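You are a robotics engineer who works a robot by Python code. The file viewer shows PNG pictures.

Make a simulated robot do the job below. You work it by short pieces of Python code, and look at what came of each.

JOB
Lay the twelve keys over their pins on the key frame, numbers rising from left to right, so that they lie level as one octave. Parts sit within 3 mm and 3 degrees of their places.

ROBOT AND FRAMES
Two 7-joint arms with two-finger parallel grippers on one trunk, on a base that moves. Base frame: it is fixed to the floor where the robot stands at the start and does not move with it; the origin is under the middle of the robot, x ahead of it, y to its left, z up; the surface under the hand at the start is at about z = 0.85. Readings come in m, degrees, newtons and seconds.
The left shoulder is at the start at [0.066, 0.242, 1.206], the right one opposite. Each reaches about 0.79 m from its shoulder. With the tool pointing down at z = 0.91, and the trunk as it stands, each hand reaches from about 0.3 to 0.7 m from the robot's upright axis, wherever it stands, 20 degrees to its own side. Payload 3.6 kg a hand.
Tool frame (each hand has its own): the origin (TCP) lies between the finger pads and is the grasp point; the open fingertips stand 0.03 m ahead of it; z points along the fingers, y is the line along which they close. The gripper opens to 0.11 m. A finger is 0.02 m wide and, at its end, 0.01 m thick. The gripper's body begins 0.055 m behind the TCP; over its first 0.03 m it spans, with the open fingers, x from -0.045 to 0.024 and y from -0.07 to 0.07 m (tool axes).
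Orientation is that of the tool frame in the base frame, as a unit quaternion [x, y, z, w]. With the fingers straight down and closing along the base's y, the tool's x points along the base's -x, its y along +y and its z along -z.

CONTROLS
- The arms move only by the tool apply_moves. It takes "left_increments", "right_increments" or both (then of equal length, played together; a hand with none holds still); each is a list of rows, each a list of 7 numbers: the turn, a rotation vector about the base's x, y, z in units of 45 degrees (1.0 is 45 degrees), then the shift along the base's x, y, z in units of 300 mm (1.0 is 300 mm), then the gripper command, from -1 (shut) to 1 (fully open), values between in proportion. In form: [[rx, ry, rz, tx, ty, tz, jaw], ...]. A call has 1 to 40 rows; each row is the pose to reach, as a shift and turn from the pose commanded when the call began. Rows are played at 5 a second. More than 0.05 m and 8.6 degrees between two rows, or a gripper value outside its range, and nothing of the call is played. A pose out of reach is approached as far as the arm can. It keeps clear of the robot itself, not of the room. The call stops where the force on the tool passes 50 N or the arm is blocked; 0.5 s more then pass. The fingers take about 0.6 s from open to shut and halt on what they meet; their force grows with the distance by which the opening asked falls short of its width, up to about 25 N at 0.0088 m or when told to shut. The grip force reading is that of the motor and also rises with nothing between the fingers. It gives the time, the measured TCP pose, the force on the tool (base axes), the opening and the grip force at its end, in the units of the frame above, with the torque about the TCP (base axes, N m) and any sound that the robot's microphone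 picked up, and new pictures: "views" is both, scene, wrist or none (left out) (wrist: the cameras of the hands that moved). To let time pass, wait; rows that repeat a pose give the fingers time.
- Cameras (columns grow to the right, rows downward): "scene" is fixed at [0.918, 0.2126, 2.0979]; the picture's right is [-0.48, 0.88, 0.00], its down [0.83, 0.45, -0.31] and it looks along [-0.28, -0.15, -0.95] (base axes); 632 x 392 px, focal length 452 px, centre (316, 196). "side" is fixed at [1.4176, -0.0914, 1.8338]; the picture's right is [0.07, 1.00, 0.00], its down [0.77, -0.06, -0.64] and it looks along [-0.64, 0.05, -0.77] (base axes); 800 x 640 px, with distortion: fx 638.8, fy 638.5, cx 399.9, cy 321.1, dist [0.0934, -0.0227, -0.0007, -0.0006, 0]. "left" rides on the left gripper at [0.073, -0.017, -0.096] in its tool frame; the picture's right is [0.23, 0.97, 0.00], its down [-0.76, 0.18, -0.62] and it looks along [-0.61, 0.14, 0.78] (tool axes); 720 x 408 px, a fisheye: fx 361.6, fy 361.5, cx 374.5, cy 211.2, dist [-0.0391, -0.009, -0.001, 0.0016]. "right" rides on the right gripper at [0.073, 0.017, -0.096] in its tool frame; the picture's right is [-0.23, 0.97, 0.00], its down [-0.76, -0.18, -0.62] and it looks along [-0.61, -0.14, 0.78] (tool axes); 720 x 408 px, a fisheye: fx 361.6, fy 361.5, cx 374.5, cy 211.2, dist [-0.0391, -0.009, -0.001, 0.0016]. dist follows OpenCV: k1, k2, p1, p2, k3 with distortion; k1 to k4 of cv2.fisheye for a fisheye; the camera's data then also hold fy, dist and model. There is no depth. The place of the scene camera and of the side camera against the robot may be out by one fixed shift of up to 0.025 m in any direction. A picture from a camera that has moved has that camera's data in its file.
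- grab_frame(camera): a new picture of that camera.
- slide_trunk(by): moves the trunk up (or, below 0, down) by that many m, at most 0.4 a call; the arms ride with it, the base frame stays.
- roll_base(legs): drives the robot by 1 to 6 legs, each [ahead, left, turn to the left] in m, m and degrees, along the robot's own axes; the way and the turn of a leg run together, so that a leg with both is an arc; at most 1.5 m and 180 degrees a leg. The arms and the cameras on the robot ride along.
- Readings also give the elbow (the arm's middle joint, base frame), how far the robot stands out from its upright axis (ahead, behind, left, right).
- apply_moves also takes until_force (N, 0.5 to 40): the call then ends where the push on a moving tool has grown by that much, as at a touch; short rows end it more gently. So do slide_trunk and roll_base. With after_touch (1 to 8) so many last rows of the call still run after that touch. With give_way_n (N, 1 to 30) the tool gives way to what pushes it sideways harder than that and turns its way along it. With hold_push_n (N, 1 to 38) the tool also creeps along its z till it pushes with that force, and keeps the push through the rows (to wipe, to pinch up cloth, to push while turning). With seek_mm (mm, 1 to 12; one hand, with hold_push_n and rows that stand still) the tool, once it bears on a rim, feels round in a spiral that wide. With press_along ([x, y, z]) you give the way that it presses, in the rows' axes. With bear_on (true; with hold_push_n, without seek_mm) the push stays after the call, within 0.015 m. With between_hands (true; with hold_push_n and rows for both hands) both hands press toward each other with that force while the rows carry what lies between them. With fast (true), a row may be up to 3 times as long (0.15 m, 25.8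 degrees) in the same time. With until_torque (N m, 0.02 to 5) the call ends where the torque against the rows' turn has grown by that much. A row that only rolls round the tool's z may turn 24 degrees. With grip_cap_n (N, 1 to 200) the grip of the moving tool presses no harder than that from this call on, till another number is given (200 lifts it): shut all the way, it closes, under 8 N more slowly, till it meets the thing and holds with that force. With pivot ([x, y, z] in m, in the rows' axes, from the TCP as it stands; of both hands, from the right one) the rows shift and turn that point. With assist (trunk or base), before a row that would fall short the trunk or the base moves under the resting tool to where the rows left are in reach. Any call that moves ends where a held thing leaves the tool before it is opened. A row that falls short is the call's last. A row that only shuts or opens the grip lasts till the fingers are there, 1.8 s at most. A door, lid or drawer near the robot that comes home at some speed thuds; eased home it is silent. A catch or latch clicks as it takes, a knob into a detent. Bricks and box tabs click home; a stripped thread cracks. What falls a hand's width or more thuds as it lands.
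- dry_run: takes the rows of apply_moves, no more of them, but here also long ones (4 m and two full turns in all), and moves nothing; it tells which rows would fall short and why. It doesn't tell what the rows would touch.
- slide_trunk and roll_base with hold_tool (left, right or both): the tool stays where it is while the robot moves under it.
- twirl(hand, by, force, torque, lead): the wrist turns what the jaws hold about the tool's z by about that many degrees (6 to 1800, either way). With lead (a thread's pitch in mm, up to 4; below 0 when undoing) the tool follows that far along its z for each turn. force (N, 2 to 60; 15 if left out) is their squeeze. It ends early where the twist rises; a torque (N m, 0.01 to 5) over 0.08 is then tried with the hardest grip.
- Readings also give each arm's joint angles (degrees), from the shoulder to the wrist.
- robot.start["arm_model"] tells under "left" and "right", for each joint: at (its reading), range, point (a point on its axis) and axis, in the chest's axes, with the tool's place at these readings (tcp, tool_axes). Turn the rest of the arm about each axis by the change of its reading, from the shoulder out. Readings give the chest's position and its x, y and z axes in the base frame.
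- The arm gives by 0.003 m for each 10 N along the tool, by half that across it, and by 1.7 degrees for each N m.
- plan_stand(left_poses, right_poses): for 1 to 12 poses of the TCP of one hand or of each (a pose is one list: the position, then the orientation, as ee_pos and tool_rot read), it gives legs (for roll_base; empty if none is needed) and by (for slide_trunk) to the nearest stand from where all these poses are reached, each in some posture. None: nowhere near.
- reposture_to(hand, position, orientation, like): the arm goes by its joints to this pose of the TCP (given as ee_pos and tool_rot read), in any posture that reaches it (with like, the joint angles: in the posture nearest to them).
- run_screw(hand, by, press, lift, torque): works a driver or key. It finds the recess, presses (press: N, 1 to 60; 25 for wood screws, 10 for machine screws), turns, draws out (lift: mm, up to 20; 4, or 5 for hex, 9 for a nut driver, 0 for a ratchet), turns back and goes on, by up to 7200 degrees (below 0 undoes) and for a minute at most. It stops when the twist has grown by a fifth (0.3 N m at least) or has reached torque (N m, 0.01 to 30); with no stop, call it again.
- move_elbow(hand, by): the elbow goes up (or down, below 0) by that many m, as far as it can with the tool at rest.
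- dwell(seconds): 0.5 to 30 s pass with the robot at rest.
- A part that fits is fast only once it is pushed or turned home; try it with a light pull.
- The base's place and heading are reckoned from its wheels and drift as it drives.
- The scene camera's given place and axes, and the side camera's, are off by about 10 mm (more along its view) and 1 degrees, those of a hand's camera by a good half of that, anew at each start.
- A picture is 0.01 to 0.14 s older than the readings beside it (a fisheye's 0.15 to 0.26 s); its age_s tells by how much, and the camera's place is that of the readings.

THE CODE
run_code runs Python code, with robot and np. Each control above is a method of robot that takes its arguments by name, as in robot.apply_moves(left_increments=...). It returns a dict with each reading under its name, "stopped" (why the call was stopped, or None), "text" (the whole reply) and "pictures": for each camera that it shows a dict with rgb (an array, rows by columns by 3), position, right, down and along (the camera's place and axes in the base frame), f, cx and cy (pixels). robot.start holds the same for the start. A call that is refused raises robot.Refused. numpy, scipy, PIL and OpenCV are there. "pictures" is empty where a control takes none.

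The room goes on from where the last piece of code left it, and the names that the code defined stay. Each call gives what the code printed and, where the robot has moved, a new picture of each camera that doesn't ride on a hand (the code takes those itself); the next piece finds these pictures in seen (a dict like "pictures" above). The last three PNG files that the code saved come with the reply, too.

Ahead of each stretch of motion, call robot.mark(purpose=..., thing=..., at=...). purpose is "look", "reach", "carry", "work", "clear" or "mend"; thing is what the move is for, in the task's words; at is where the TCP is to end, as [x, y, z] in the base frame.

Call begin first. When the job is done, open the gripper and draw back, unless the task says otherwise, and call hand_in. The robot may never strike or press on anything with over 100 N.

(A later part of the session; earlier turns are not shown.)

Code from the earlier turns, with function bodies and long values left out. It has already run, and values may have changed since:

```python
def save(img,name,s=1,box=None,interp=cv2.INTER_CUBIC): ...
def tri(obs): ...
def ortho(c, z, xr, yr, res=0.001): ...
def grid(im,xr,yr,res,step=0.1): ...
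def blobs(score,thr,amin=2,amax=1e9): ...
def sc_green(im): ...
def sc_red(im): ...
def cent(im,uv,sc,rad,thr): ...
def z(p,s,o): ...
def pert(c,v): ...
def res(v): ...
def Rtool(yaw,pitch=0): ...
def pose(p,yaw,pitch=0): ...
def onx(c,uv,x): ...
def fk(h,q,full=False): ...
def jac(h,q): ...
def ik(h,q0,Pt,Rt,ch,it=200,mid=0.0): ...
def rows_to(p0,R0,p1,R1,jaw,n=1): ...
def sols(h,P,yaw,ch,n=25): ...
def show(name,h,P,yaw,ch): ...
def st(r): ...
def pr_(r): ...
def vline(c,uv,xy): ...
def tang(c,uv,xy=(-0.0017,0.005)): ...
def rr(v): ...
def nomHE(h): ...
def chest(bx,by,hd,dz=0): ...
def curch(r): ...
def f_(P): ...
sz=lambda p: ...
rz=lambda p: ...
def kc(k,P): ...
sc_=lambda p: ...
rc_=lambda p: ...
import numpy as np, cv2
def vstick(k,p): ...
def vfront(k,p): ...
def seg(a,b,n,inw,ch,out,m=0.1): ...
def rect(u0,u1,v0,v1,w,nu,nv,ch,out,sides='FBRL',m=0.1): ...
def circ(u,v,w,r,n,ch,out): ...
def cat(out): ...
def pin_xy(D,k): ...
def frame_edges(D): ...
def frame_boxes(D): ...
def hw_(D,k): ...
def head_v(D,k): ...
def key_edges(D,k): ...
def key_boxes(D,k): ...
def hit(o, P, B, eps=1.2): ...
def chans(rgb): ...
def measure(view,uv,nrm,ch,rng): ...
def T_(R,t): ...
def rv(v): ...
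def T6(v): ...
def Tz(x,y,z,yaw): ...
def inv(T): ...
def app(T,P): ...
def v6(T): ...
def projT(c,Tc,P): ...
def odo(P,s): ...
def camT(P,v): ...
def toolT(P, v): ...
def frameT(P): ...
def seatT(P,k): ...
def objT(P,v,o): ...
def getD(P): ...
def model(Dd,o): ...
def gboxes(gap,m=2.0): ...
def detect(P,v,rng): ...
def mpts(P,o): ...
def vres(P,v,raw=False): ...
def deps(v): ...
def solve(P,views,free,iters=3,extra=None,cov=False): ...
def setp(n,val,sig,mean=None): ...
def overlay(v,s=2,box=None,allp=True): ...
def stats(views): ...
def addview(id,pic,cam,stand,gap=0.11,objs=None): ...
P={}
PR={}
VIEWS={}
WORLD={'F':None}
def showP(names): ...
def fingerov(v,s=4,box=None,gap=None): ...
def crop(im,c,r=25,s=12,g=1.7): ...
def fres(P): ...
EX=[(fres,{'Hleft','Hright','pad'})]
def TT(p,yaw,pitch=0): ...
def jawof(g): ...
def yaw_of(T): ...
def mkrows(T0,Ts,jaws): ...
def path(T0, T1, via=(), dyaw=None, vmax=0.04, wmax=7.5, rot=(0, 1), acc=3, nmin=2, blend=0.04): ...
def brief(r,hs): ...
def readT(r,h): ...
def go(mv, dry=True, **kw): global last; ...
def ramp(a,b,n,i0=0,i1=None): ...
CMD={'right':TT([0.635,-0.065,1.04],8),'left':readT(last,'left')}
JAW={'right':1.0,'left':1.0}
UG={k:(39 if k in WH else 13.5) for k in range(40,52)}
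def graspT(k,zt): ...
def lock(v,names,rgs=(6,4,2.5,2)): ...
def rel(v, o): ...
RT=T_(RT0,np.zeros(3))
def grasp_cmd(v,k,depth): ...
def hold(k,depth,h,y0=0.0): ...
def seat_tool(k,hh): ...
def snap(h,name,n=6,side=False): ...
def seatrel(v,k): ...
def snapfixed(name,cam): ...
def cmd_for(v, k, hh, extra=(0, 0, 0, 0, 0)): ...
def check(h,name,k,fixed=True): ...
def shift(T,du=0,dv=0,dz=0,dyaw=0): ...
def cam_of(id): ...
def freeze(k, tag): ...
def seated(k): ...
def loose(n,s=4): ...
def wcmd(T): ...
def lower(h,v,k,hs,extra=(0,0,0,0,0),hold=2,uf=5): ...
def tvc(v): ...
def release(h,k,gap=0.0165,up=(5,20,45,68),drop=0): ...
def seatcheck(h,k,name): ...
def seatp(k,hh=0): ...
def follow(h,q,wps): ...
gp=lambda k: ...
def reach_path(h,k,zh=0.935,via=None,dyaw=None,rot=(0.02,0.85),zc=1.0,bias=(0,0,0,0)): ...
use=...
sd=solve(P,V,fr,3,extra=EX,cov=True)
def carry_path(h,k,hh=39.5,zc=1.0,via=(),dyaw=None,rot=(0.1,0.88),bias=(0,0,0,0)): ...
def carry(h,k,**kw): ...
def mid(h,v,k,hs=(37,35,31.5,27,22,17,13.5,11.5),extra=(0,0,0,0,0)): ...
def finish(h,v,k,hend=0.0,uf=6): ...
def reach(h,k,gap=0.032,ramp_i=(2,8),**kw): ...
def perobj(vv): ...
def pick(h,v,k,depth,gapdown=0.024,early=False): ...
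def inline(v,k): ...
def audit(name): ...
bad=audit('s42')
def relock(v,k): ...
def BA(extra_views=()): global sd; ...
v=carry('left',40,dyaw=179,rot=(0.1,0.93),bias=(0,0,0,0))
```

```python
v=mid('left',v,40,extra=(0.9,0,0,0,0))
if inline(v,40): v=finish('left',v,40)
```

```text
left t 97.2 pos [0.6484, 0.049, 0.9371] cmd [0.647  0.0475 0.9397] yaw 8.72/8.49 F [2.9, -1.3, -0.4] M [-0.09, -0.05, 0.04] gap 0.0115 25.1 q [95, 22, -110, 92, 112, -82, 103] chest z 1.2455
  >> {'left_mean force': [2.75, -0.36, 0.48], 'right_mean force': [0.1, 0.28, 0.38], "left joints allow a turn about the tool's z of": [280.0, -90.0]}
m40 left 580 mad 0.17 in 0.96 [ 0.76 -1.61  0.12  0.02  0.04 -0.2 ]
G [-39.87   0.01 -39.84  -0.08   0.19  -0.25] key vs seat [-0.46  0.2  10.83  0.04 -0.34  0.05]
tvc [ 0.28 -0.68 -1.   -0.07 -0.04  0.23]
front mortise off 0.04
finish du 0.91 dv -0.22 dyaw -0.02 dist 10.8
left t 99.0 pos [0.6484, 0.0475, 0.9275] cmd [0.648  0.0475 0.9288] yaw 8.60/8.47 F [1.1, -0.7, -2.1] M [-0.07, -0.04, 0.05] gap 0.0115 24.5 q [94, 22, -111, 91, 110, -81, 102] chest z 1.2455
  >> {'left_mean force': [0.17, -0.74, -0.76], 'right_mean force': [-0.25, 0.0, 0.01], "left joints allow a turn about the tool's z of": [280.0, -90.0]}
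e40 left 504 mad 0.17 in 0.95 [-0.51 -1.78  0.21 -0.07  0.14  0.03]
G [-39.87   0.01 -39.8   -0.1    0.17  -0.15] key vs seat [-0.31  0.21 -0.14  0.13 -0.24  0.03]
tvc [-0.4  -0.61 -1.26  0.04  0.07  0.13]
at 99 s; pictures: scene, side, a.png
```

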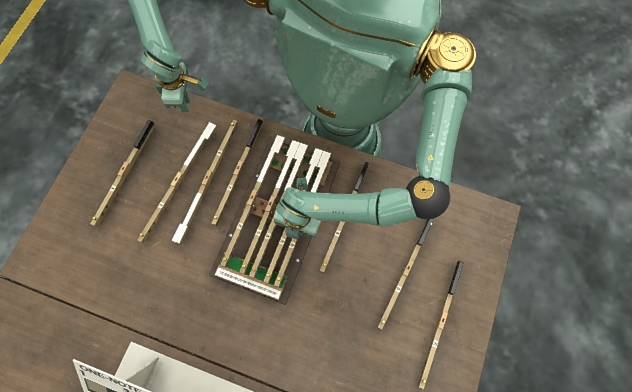

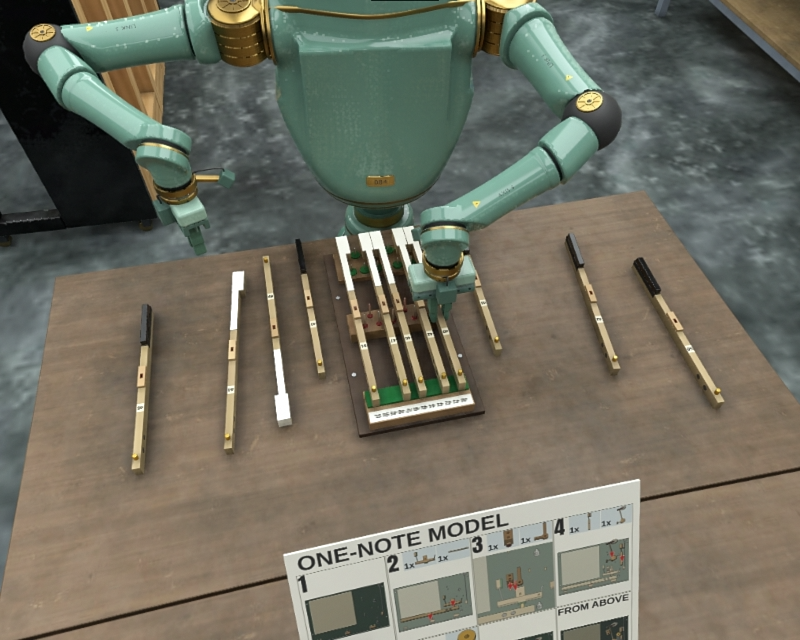

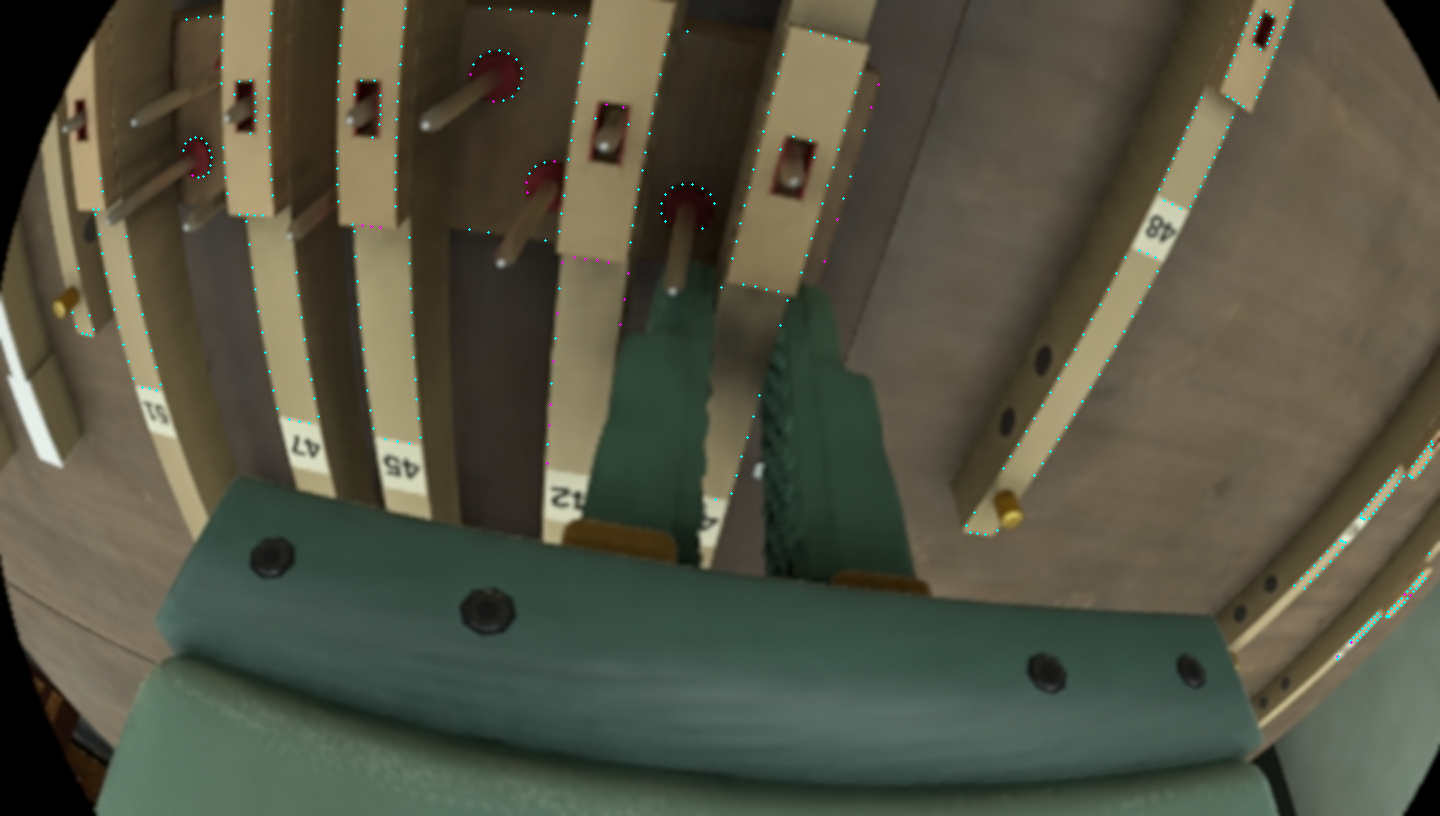

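```python
r=release('left',40); v=seatcheck('left',40,'s40'); bad=audit('s40')
assert not bad
robot.mark(purpose='reach',thing='key 44 (right hand), key 43 (left hand)',at=list(map(float,wcmd(graspT(44,0.895))[:3,3])))
Tl=reach_path('left',43,zh=0.935)
Tr=reach_path('right',44,zh=0.93)
r=go({'right':(Tr,ramp(JAW['right'],jawof(0.028),len(Tr),2,6)),'left':(Tl,ramp(JAW['left'],jawof(0.028),len(Tl),2,6))})
def hoverfit(h,k,name=None):
    name=name or 'r%d'%k; v=snap(h,name); PR['N'+name]=(np.zeros(6),np.array([1.5,1.5,1.5,.15,.15,.15])); relock(v,k); stats([v]); print('key in tool',np.round(rel(v,k),2),tvc(v)); save(overlay(v),'a.png')
    for c in('side','scene'): snapfixed(name,c)
    audit(name); return v
v=hoverfit('right',44)
```

```text
left t 100.7 pos [0.6465, 0.0511, 0.9957] cmd [0.648  0.0475 0.9968] yaw 8.72/8.47 F [0.3, 0.4, 0.2] M [-0.03, 0.02, 0.01] gap 0.0166 0.2 q [102, 24, -109, 96, 119, -87, 104] chest z 1.2456
  >> {"left joints allow a turn about the tool's z of": [310.0, -90.0]}
s40 left 654 mad 0.13 in 0.94 [-1.02 -7.24  5.86 -0.07 -0.03 -0.08]
seated 40 [-0.01  0.69  0.06  1.    0.05  0.12]
audit all as modelled
right t 103.9 pos [0.7196, -0.3368, 0.9274] cmd [ 0.7194 -0.3348  0.93  ] yaw 3.55/3.44 F [0.2, 0.7, 0.6] M [0.01, 0.0, -0.02] gap 0.0276 0.1 q [79, 43, -87, 77, 109, -95, 60] chest z 1.2485
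left t 103.9 pos [0.6001, 0.3552, 0.9352] cmd [0.6021 0.3551 0.935 ] yaw 0.92/0.65 F [0.3, -0.6, 0.8] M [-0.03, -0.01, 0.0] gap 0.0285 0.1 q [93, 69, -109, 102, 108, -82, 58] chest z 1.2485
  >> {'left_mean force': [-0.03, -0.01, -0.31], 'right_mean force': [-0.13, 0.05, -0.02], "left joints allow a turn about the tool's z of": [230.0, -110.0], "right joints allow a turn about the tool's z of": [110.0, -230.0]}
-6 254 [-37.92   2.3  -80.61  -0.12   0.07  -0.05]
-3 281 [-38.14   2.27 -80.65  -0.14   0.06  -0.02]
0 281 [-38.14   2.27 -80.65  -0.14   0.06  -0.02]
3 236 [-38.58   2.28 -80.64  -0.14   0.07  -0.05]
6 209 [-42.82   2.18 -80.79  -0.27   0.1   -0.08]
r44 right 286 mad 0.16 in 0.99 [ 0.17 -0.57 -0.52  0.04 -0.06 -0.07]
key in tool [-38.14   2.27 -80.65  -0.14   0.06  -0.02] [-0.94 -2.46 -2.11  0.14 -0.06  0.02]
audit all as modelled
at 104 s; pictures: scene, side, a.png
```

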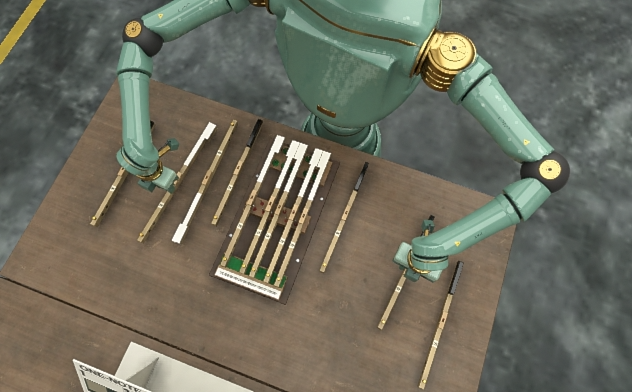

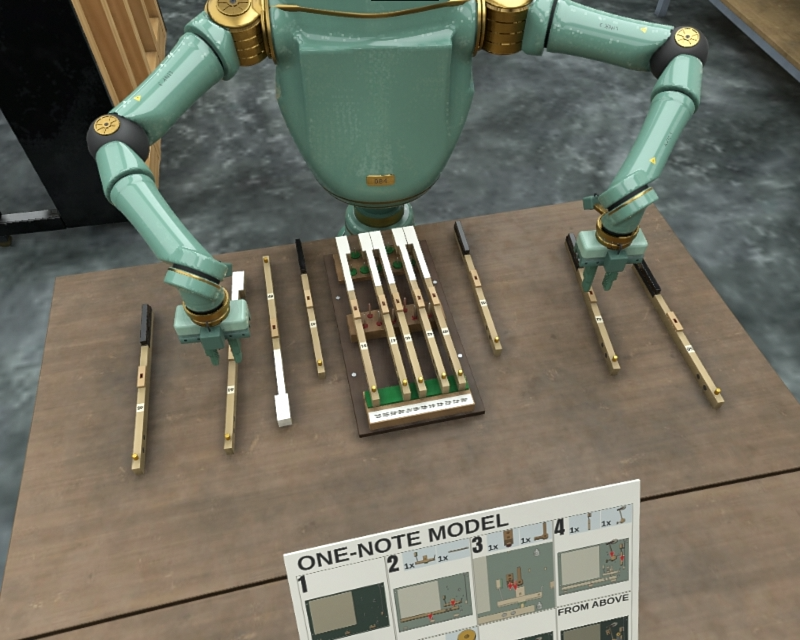

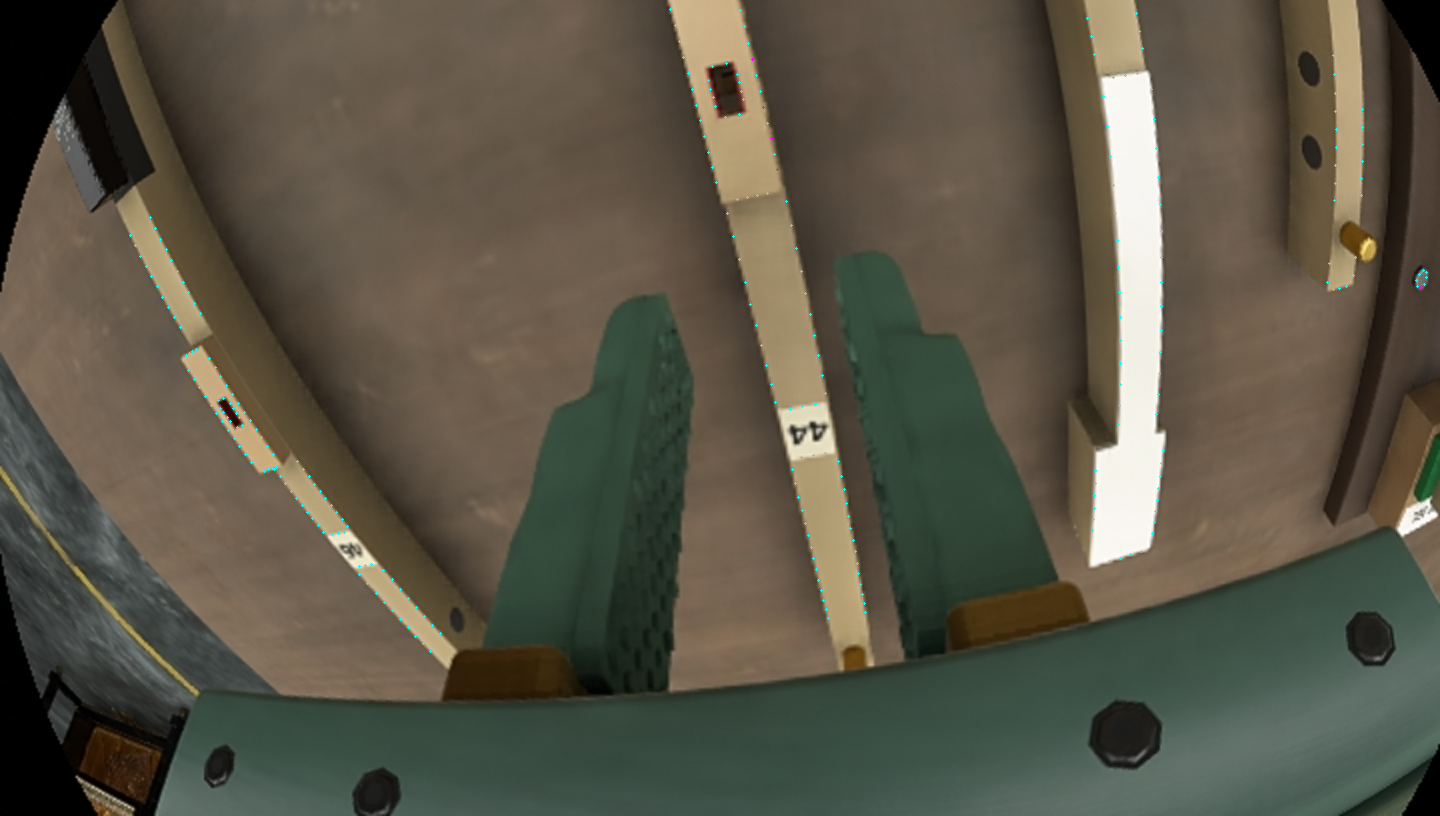

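```python
w=pick('right',v,44,7,0.022)
v=carry('right',44,bias=(0.5,1.5,1.0,0))
```

```text
right t 105.5 pos [0.7198, -0.3342, 0.894] cmd [ 0.7202 -0.3325  0.8963] yaw 3.55/3.42 F [0.2, 0.3, 0.1] M [-0.02, -0.06, 0.02] gap 0.0112 25.1 q [76, 41, -87, 73, 105, -91, 58] chest z 1.2485
  >> {"right joints allow a turn about the tool's z of": [120.0, -230.0]}
g44 right 197 mad 0.14 in 0.99 [-0.21 -0.16 -0.61 -0.   -0.07  0.06]
G [-39.11   0.24 -46.76  -0.01  -0.03  -0.12]
right t 109.2 pos [0.657, -0.0092, 0.9722] cmd [ 0.6561 -0.0079  0.9749] yaw 8.26/8.54 F [0.2, -0.4, -0.2] M [0.0, 0.03, 0.02] gap 0.0112 24.4 q [87, 3, -94, 74, 114, -100, 95] chest z 1.2485
  >> {'left_mean force': [0.23, -0.03, -0.13], 'right_mean force': [0.03, 0.17, -0.58], "right joints allow a turn about the tool's z of": [110.0, -280.0]}
h44 right 667 mad 0.19 in 0.95 [ 0.6   1.75 -0.05  0.05 -0.08  0.09]
G [-38.91   0.06 -47.18   0.01  -0.15   0.02] key vs seat [ 1.49  0.41 38.08  0.25 -0.19 -0.13]
tvc [ 0.73 -1.28 -1.96  0.22 -0.07 -0.28]
at 109 s; pictures: scene, side, a.png
```

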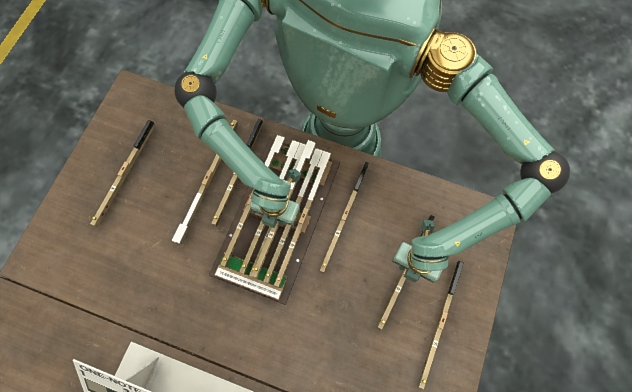

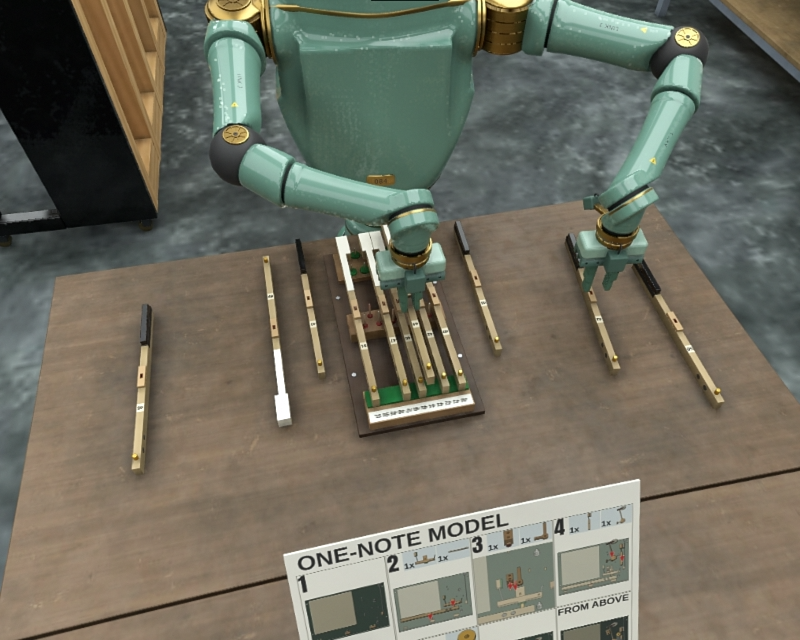

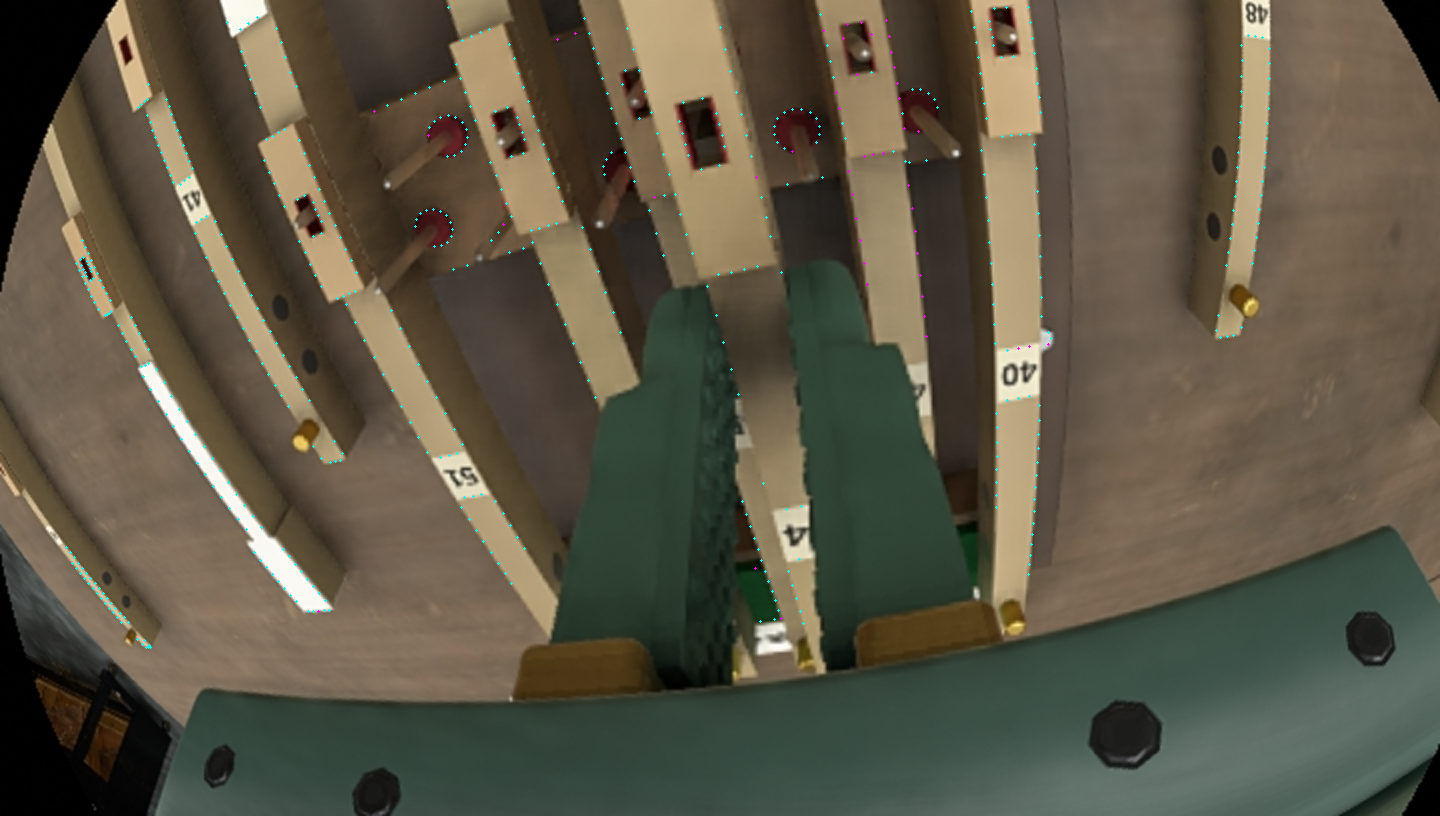

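```python
def refit_seats(name,ks=None,sig=(.3,.3,.3,.5,.1,.1)):
    vs=[VIEWS[name],VIEWS[name+'side'],VIEWS[name+'scene']]
    ks=ks or [k for k in WORLD if k!='F' and WORLD[k][0]=='s']
    for k in ks: PR['S%d'%k]=(np.array([0,0,-.35,0,0,0.]),np.array([.5,.4,1.0,.5,.5,.3]))
    held=[WORLD[k][1] for k in WORLD if k!='F' and WORLD[k][0]=='h']
    fr=['N'+name]+['S%d'%k for k in ks]+list({vv['objs'][k][1] for vv in vs for k in vv['objs'] if k!='F' and vv['objs'][k][0]=='h'})
    for it in range(2):
        for vv in vs: detect(P,vv,2.0 if vv is vs[0] else 1.3)
        solve(P,vs,fr,3)
    for k in ks: print(k,np.round(P['S%d'%k],2))
refit_seats('h44'); P['G44']=P['G44h'].copy(); print(np.round(seatrel(v,44),2))
v=mid('right',v,44,hs=(37,35,32,29.5,28.5),extra=(0.7,0,0,0,0))
```

```text
40 [-0.23  0.29 -0.39  0.06 -0.06  0.1 ]
42 [-0.3  -0.32 -0.43  0.01 -0.04 -0.05]
45 [-0.39  0.26 -0.43 -0.21 -0.06  0.13]
47 [-0.35  0.06 -0.59 -0.12 -0.08  0.14]
51 [ 0.35  0.06 -0.57 -0.21 -0.05  0.08]
[ 1.34  0.38 37.96  0.26 -0.2  -0.12]
right t 110.8 pos [0.6561, -0.0074, 0.9613] cmd [ 0.6557 -0.0081  0.9653] yaw 8.72/8.66 F [0.0, 0.4, -1.0] M [0.02, -0.02, -0.02] gap 0.0112 24.7 q [86, 3, -94, 74, 113, -100, 94] chest z 1.2485
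  >> {'left_mean force': [-0.31, 0.56, -0.21], 'right_mean force': [0.17, -0.34, -0.65], "right joints allow a turn about the tool's z of": [110.0, -270.0]}
m44 right 648 mad 0.15 in 0.98 [ 0.75 -0.39  0.21 -0.01 -0.06  0.04]
G [-38.94   0.08 -47.09   0.04  -0.15   0.01] key vs seat [ 0.    0.2  27.49 -0.25 -0.34  0.39]
tvc [-0.37 -0.61 -2.95 -0.05 -0.43  0.13]
at 111 s; pictures: scene, side
```

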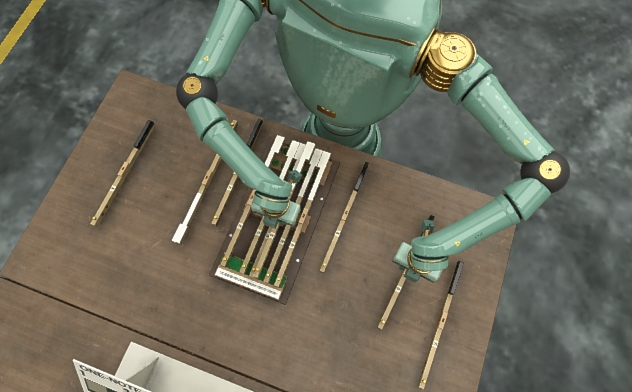

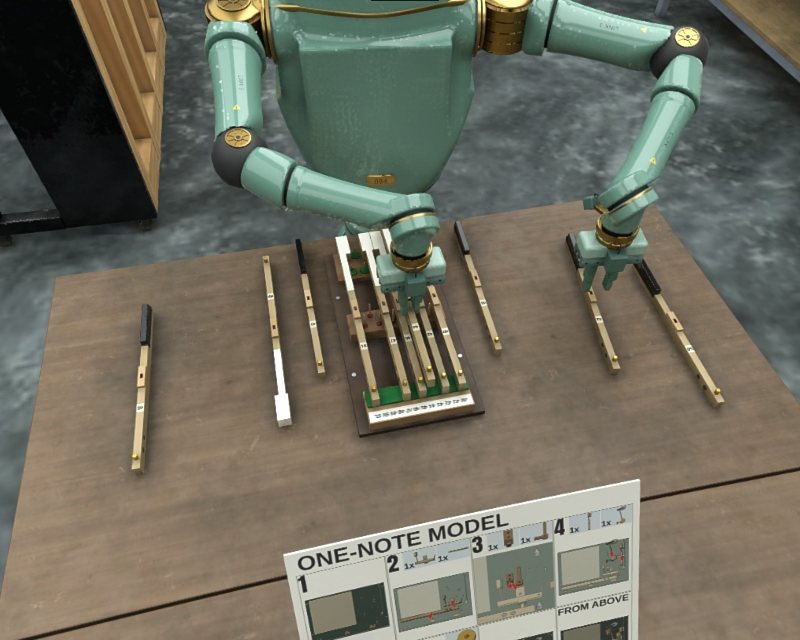

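```python
def relief(h,v,k):
    rd=v['rd']; F=np.array(rd.get(h+'_mean force',rd[h+'_force'])); y=np.radians(yaw_of(CMD[h]))
    Fu=F[0]*np.cos(y)+F[1]*np.sin(y); Fv=-F[0]*np.sin(y)+F[1]*np.cos(y); dz_=lambda f:np.sign(f)*max(abs(f)-0.4,0)
    return np.clip(dz_(Fu)/2.5,-1.5,1.5),np.clip(dz_(Fv)/1.8,-1.6,1.6),-2.2*dz_(Fv)*UG[k]*1e-3
def finish2(h,v,k,hend,tilt=0.0,gain=0.8,uf=6,hold_=2,tag='e'):
    du,dv,ydef=relief(h,v,k); s=seatrel(v,k); dist=s[2]-hend
    n=max(3,int(np.ceil(dist/3.2))+2); f=np.linspace(0,1,n+1)[1:]; f=0.35*f+0.65*f*f*(3-2*f)
    yaw=(1-gain)*(s[5]-ydef)+ydef; roll=s[3]*0.5
    print('finish du %.2f dv %.2f yaw %.2f->%.2f dist %.1f'%(du,dv,s[5],yaw,dist))
    Ts=[cmd_for(v,k,s[2]-dist*a,(du+0.5*s[0],dv+0.5*s[1],roll,s[4]+(tilt-s[4])*a,yaw)) for a in f]; Ts+=[Ts[-1]]*hold_
    r=go({h:(Ts,-1)},until_force=uf)
    w=check(h,tag+'%d'%k,k); print('tvc',tvc(w)); save(overlay(w),'a.png'); freeze(k,tag); return w
v=finish2('right',v,44,7.5,-1.2)
```

```text
finish du 0.00 dv -0.00 yaw 0.39->0.08 dist 20.0
right t 113.4 pos [0.6558, -0.0083, 0.943] cmd [ 0.655  -0.0086  0.9459] yaw 8.38/8.35 F [-1.1, -1.2, -1.5] M [-0.02, 0.02, 0.02] gap 0.0112 25.1 q [84, 3, -95, 73, 110, -98, 93] chest z 1.2484
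  >> {'left_mean force': [0.3, -0.04, 0.01], 'right_mean force': [-0.29, 0.15, -1.0], "right joints allow a turn about the tool's z of": [110.0, -270.0]}
e44 right 579 mad 0.15 in 0.98 [ 1.06 -0.19  0.57 -0.02 -0.1  -0.01]
G [-38.95   0.14 -47.12   0.06  -0.2    0.  ] key vs seat [ 0.45 -0.09  8.19 -0.07 -0.79 -0.1 ]
tvc [ 0.44 -1.01 -2.54 -0.02  0.04 -0.04]
at 113 s; pictures: scene, side, a.png
```

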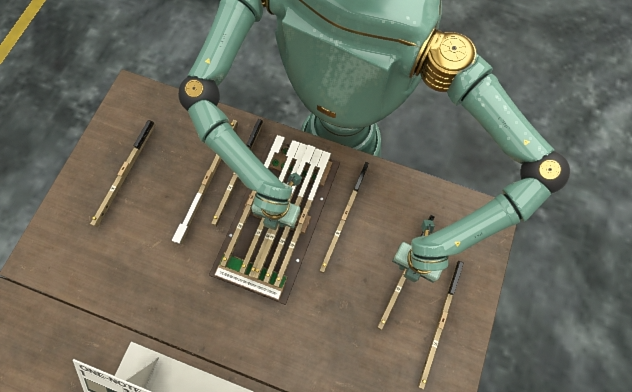

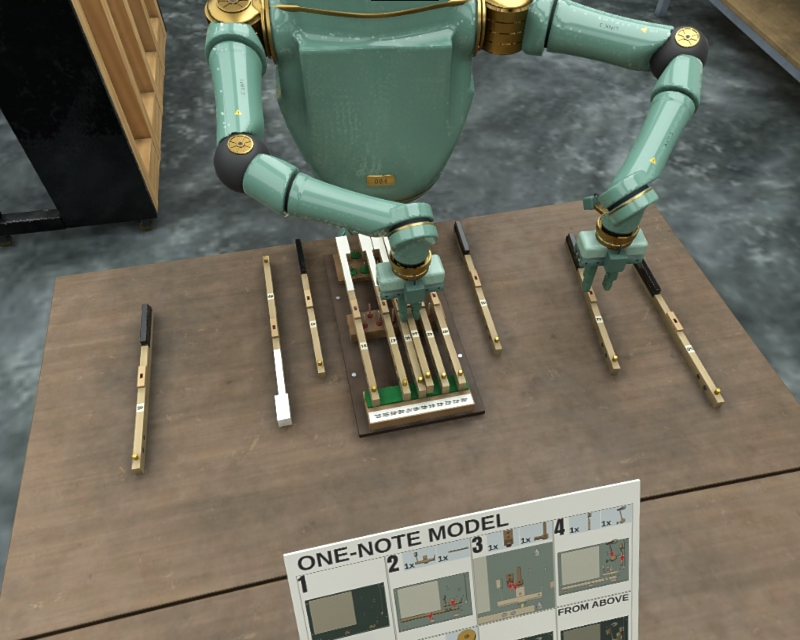

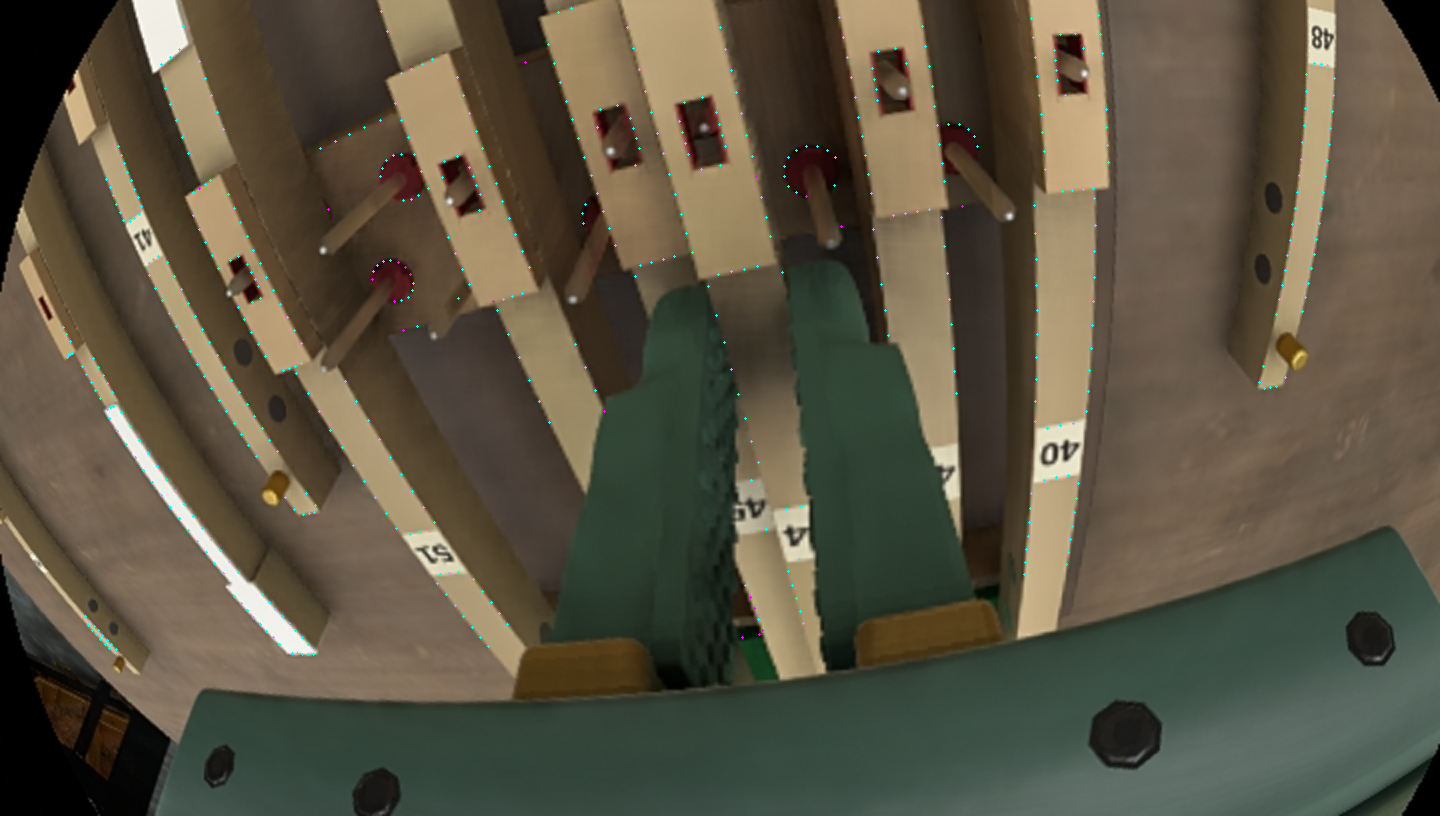

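```python
r=release('right',44,up=(5,18,38,55)); v=seatcheck('right',44,'s44'); bad=audit('s44'); save(overlay(v),'a.png')
```

```text
right t 115.0 pos [0.6532, -0.0099, 0.9989] cmd [ 0.655  -0.0086  1.0009] yaw 8.38/8.35 F [0.2, -0.3, -0.1] M [-0.01, -0.03, 0.0] gap 0.0165 0.0 q [90, 4, -94, 77, 117, -102, 98] chest z 1.2485
  >> {"right joints allow a turn about the tool's z of": [110.0, -290.0]}
s44 right 809 mad 0.14 in 0.99 [ 1.12 -2.01  5.7  -0.07 -0.04  0.01]
seated 44 [ 0.02  0.05 -0.2  -0.03  0.01  0.07]
audit [('scene', 44, (138, 0.64)), ('scene', 45, (103, 0.58))]
at 115 s; pictures: scene, side, a.png
```

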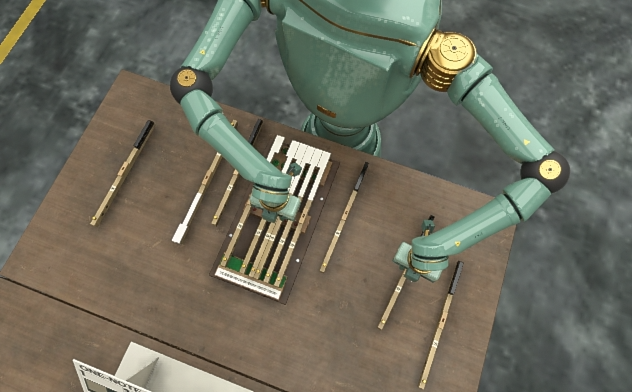

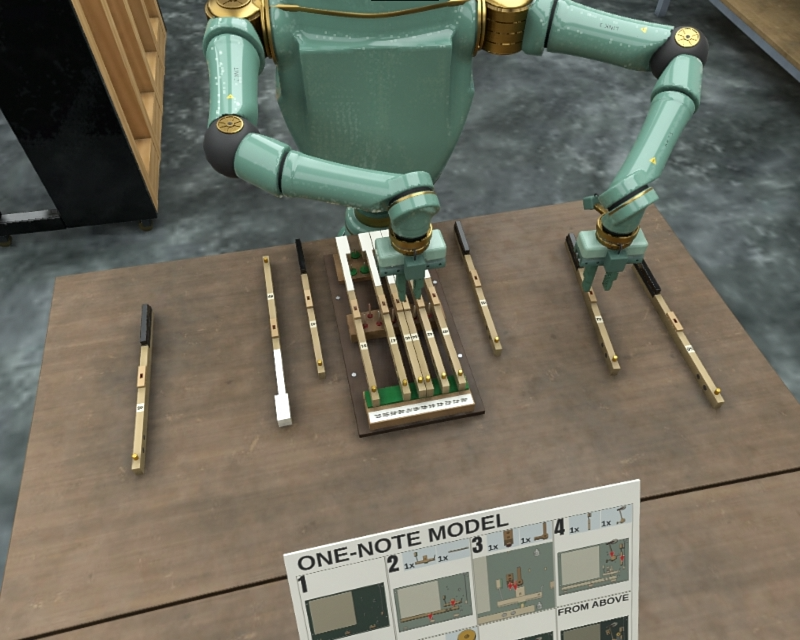

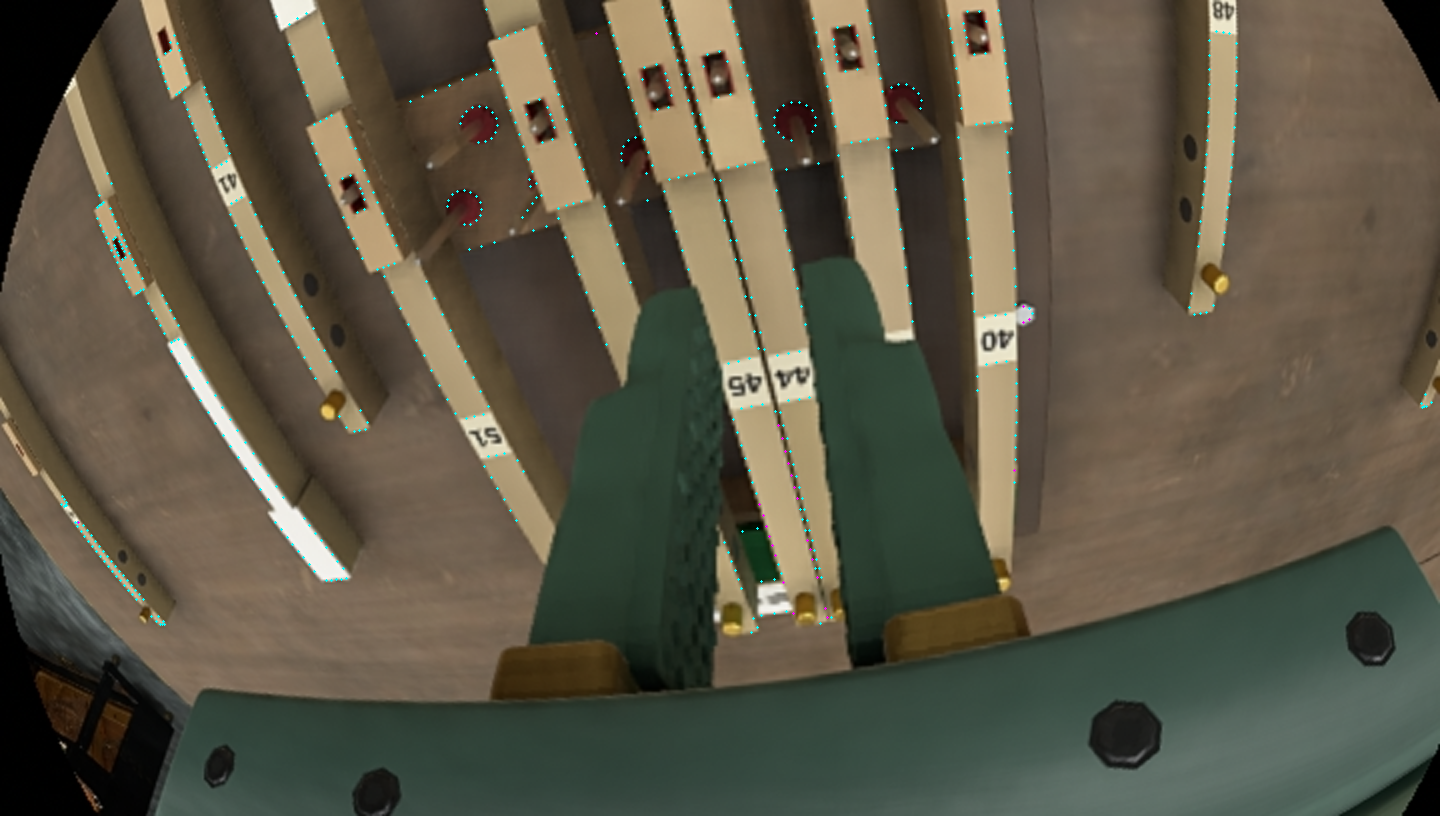

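```python
def reach(h,k,gap=0.028,ramp_i=(2,8),**kw):
    robot.mark(purpose='reach',thing='key %d'%k,at=list(map(float,wcmd(graspT(k,0.889))[:3,3])))
    Ts=reach_path(h,k,**kw); r=go({h:(Ts,ramp(JAW[h],jawof(gap),len(Ts),*ramp_i))})
    return hoverfit(h,k)
v=reach('right',49,dyaw=180,rot=(0.0,0.9),bias=(0,0,1.5,0),zh=0.93)
```

```text
right t 120.8 pos [0.5968, -0.2708, 0.9307] cmd [ 0.5952 -0.2695  0.9315] yaw -171.74/-171.68 F [0.9, 0.5, -0.7] M [0.01, 0.0, -0.02] gap 0.0288 0.1 q [54, 47, -61, 112, 104, -119, -91] chest z 1.2462
  >> {'left_mean force': [-0.07, -0.12, -0.09], 'right_mean force': [-0.1, -0.08, -0.58], "right joints allow a turn about the tool's z of": [270.0, -80.0]}
-6 253 [-31.83  -0.9  -83.36  -0.03   0.14   0.15]
-3 252 [-32.67  -0.89 -83.33  -0.02   0.13   0.16]
0 305 [-38.76  -0.97 -83.4   -0.07   0.21   0.16]
3 307 [-38.77  -0.97 -83.4   -0.07   0.21   0.16]
6 310 [-38.87  -0.94 -83.34  -0.05   0.2    0.16]
r49 right 344 mad 0.25 in 0.92 [ 2.23  1.14  0.28 -0.07 -0.04 -0.01]
key in tool [-38.77  -0.97 -83.4   -0.07   0.21   0.16] [-0.53  0.76 -0.75  0.07 -0.21 -0.16]
audit [('scene', 45, (159, 0.42))]
at 121 s; pictures: scene, side, a.png
```

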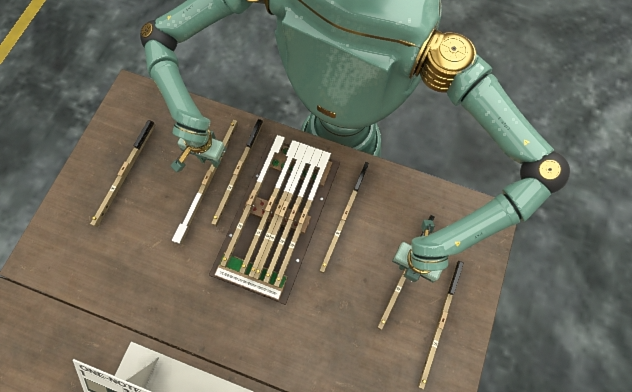

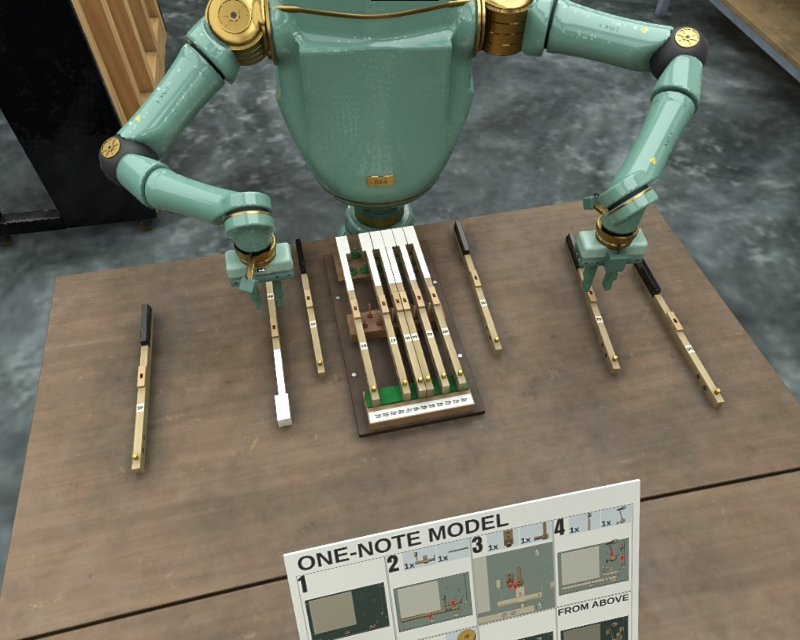

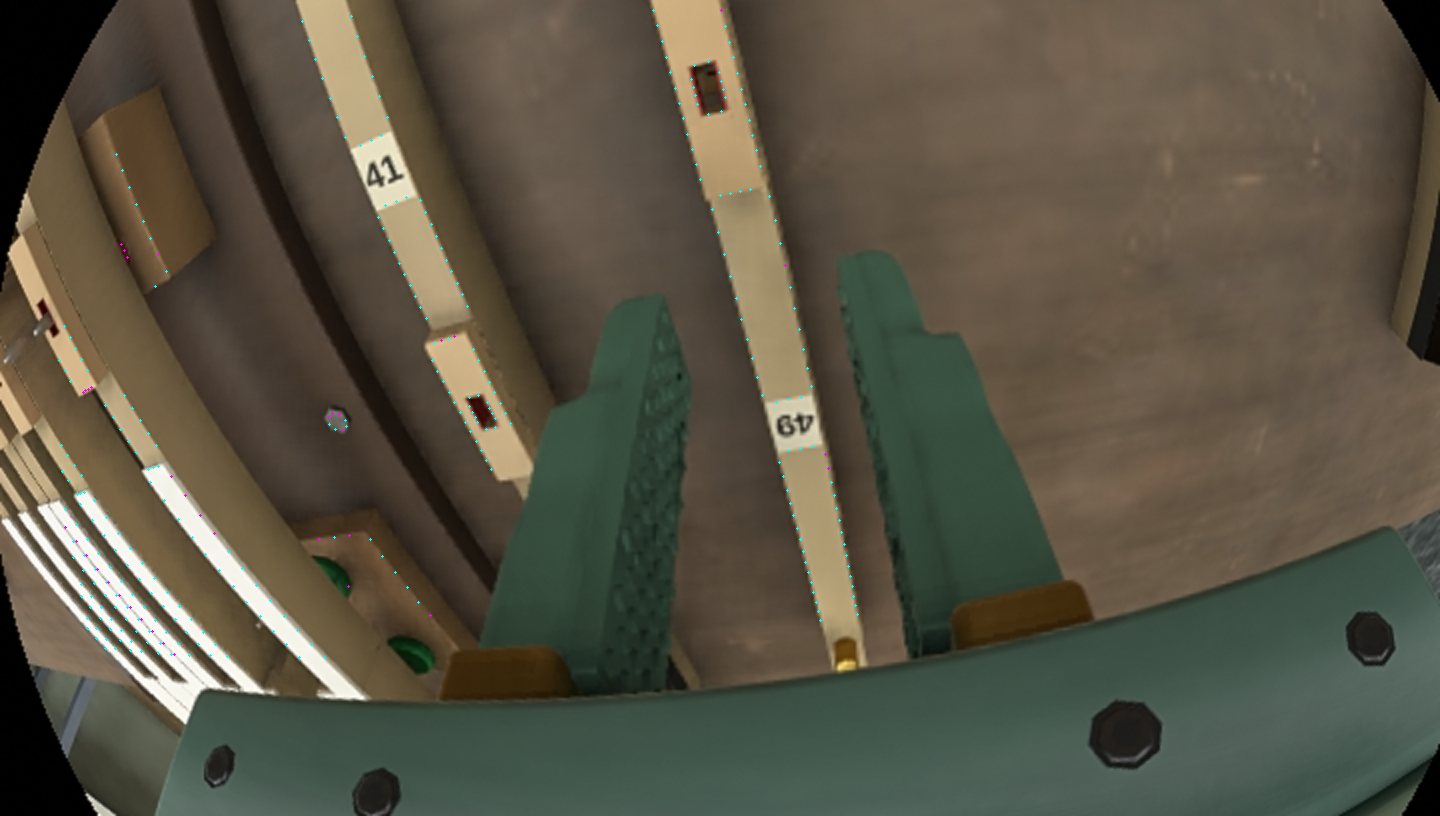

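```python
w=pick('right',v,49,14,0.023)
Ts=carry_path('right',49,dyaw=-180,rot=(0.2,0.92),bias=(0,1.2,1.5,0))
for T in Ts[::3]:
    K=odo(P,'A')@T@RT@T6(P['G49']); print(np.round(app(K,np.array([[-.2,0,0],[.2,0,0]])),3).tolist())
v=carry('right',49,dyaw=-180,rot=(0.2,0.92),bias=(0,1.2,1.5,0))
```

```text
right t 122.5 pos [0.5955, -0.2674, 0.8859] cmd [ 0.5948 -0.2687  0.8881] yaw -171.51/-171.52 F [-0.5, -0.2, 0.1] M [-0.02, 0.01, -0.02] gap 0.0115 25.0 q [48, 45, -61, 108, 95, -113, -97] chest z 1.2461
  >> {"right joints allow a turn about the tool's z of": [270.0, -70.0]}
g49 right 168 mad 0.21 in 0.91 [ 1.82  1.21  0.27 -0.24  0.21 -0.  ]
G [-38.93  -0.1  -39.13   0.05  -0.01  -0.09]
[[0.833, -0.235, 0.862], [0.438, -0.295, 0.862]]
[[0.836, -0.275, 0.934], [0.436, -0.267, 0.934]]
[[0.822, -0.349, 0.958], [0.454, -0.193, 0.958]]
[[0.78, -0.4, 0.961], [0.497, -0.118, 0.961]]
[[0.713, -0.429, 0.961], [0.556, -0.061, 0.961]]
[[0.632, -0.427, 0.961], [0.623, -0.027, 0.961]]
[[0.551, -0.39, 0.961], [0.691, -0.016, 0.961]]
[[0.482, -0.319, 0.961], [0.752, -0.024, 0.961]]
[[0.437, -0.219, 0.961], [0.798, -0.046, 0.961]]
[[0.431, -0.113, 0.95], [0.826, -0.053, 0.95]]
[[0.431, -0.113, 0.929], [0.826, -0.053, 0.929]]
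right t 129.7 pos [0.6652, -0.0758, 0.9648] cmd [ 0.6653 -0.0749  0.9678] yaw 8.49/8.51 F [-0.1, 0.1, -1.1] M [0.03, -0.02, 0.02] gap 0.0115 24.8 q [86, 14, -92, 82, 112, -102, 92] chest z 1.2459
  >> {'left_mean force': [0.09, -0.18, -0.17], 'right_mean force': [0.09, 0.17, -0.89], "right joints allow a turn about the tool's z of": [110.0, -280.0]}
h49 right 636 mad 0.20 in 0.98 [ 1.62  0.12 -0.41 -0.05 -0.12 -0.04]
G [-39.09  -0.05 -39.04   0.1    0.1   -0.04] key vs seat [-0.16  0.45 38.15 -0.1   0.01  0.1 ]
tvc [-0.07 -0.67 -2.87 -0.14 -0.1   0.05]
at 130 s; pictures: scene, side, a.png
```

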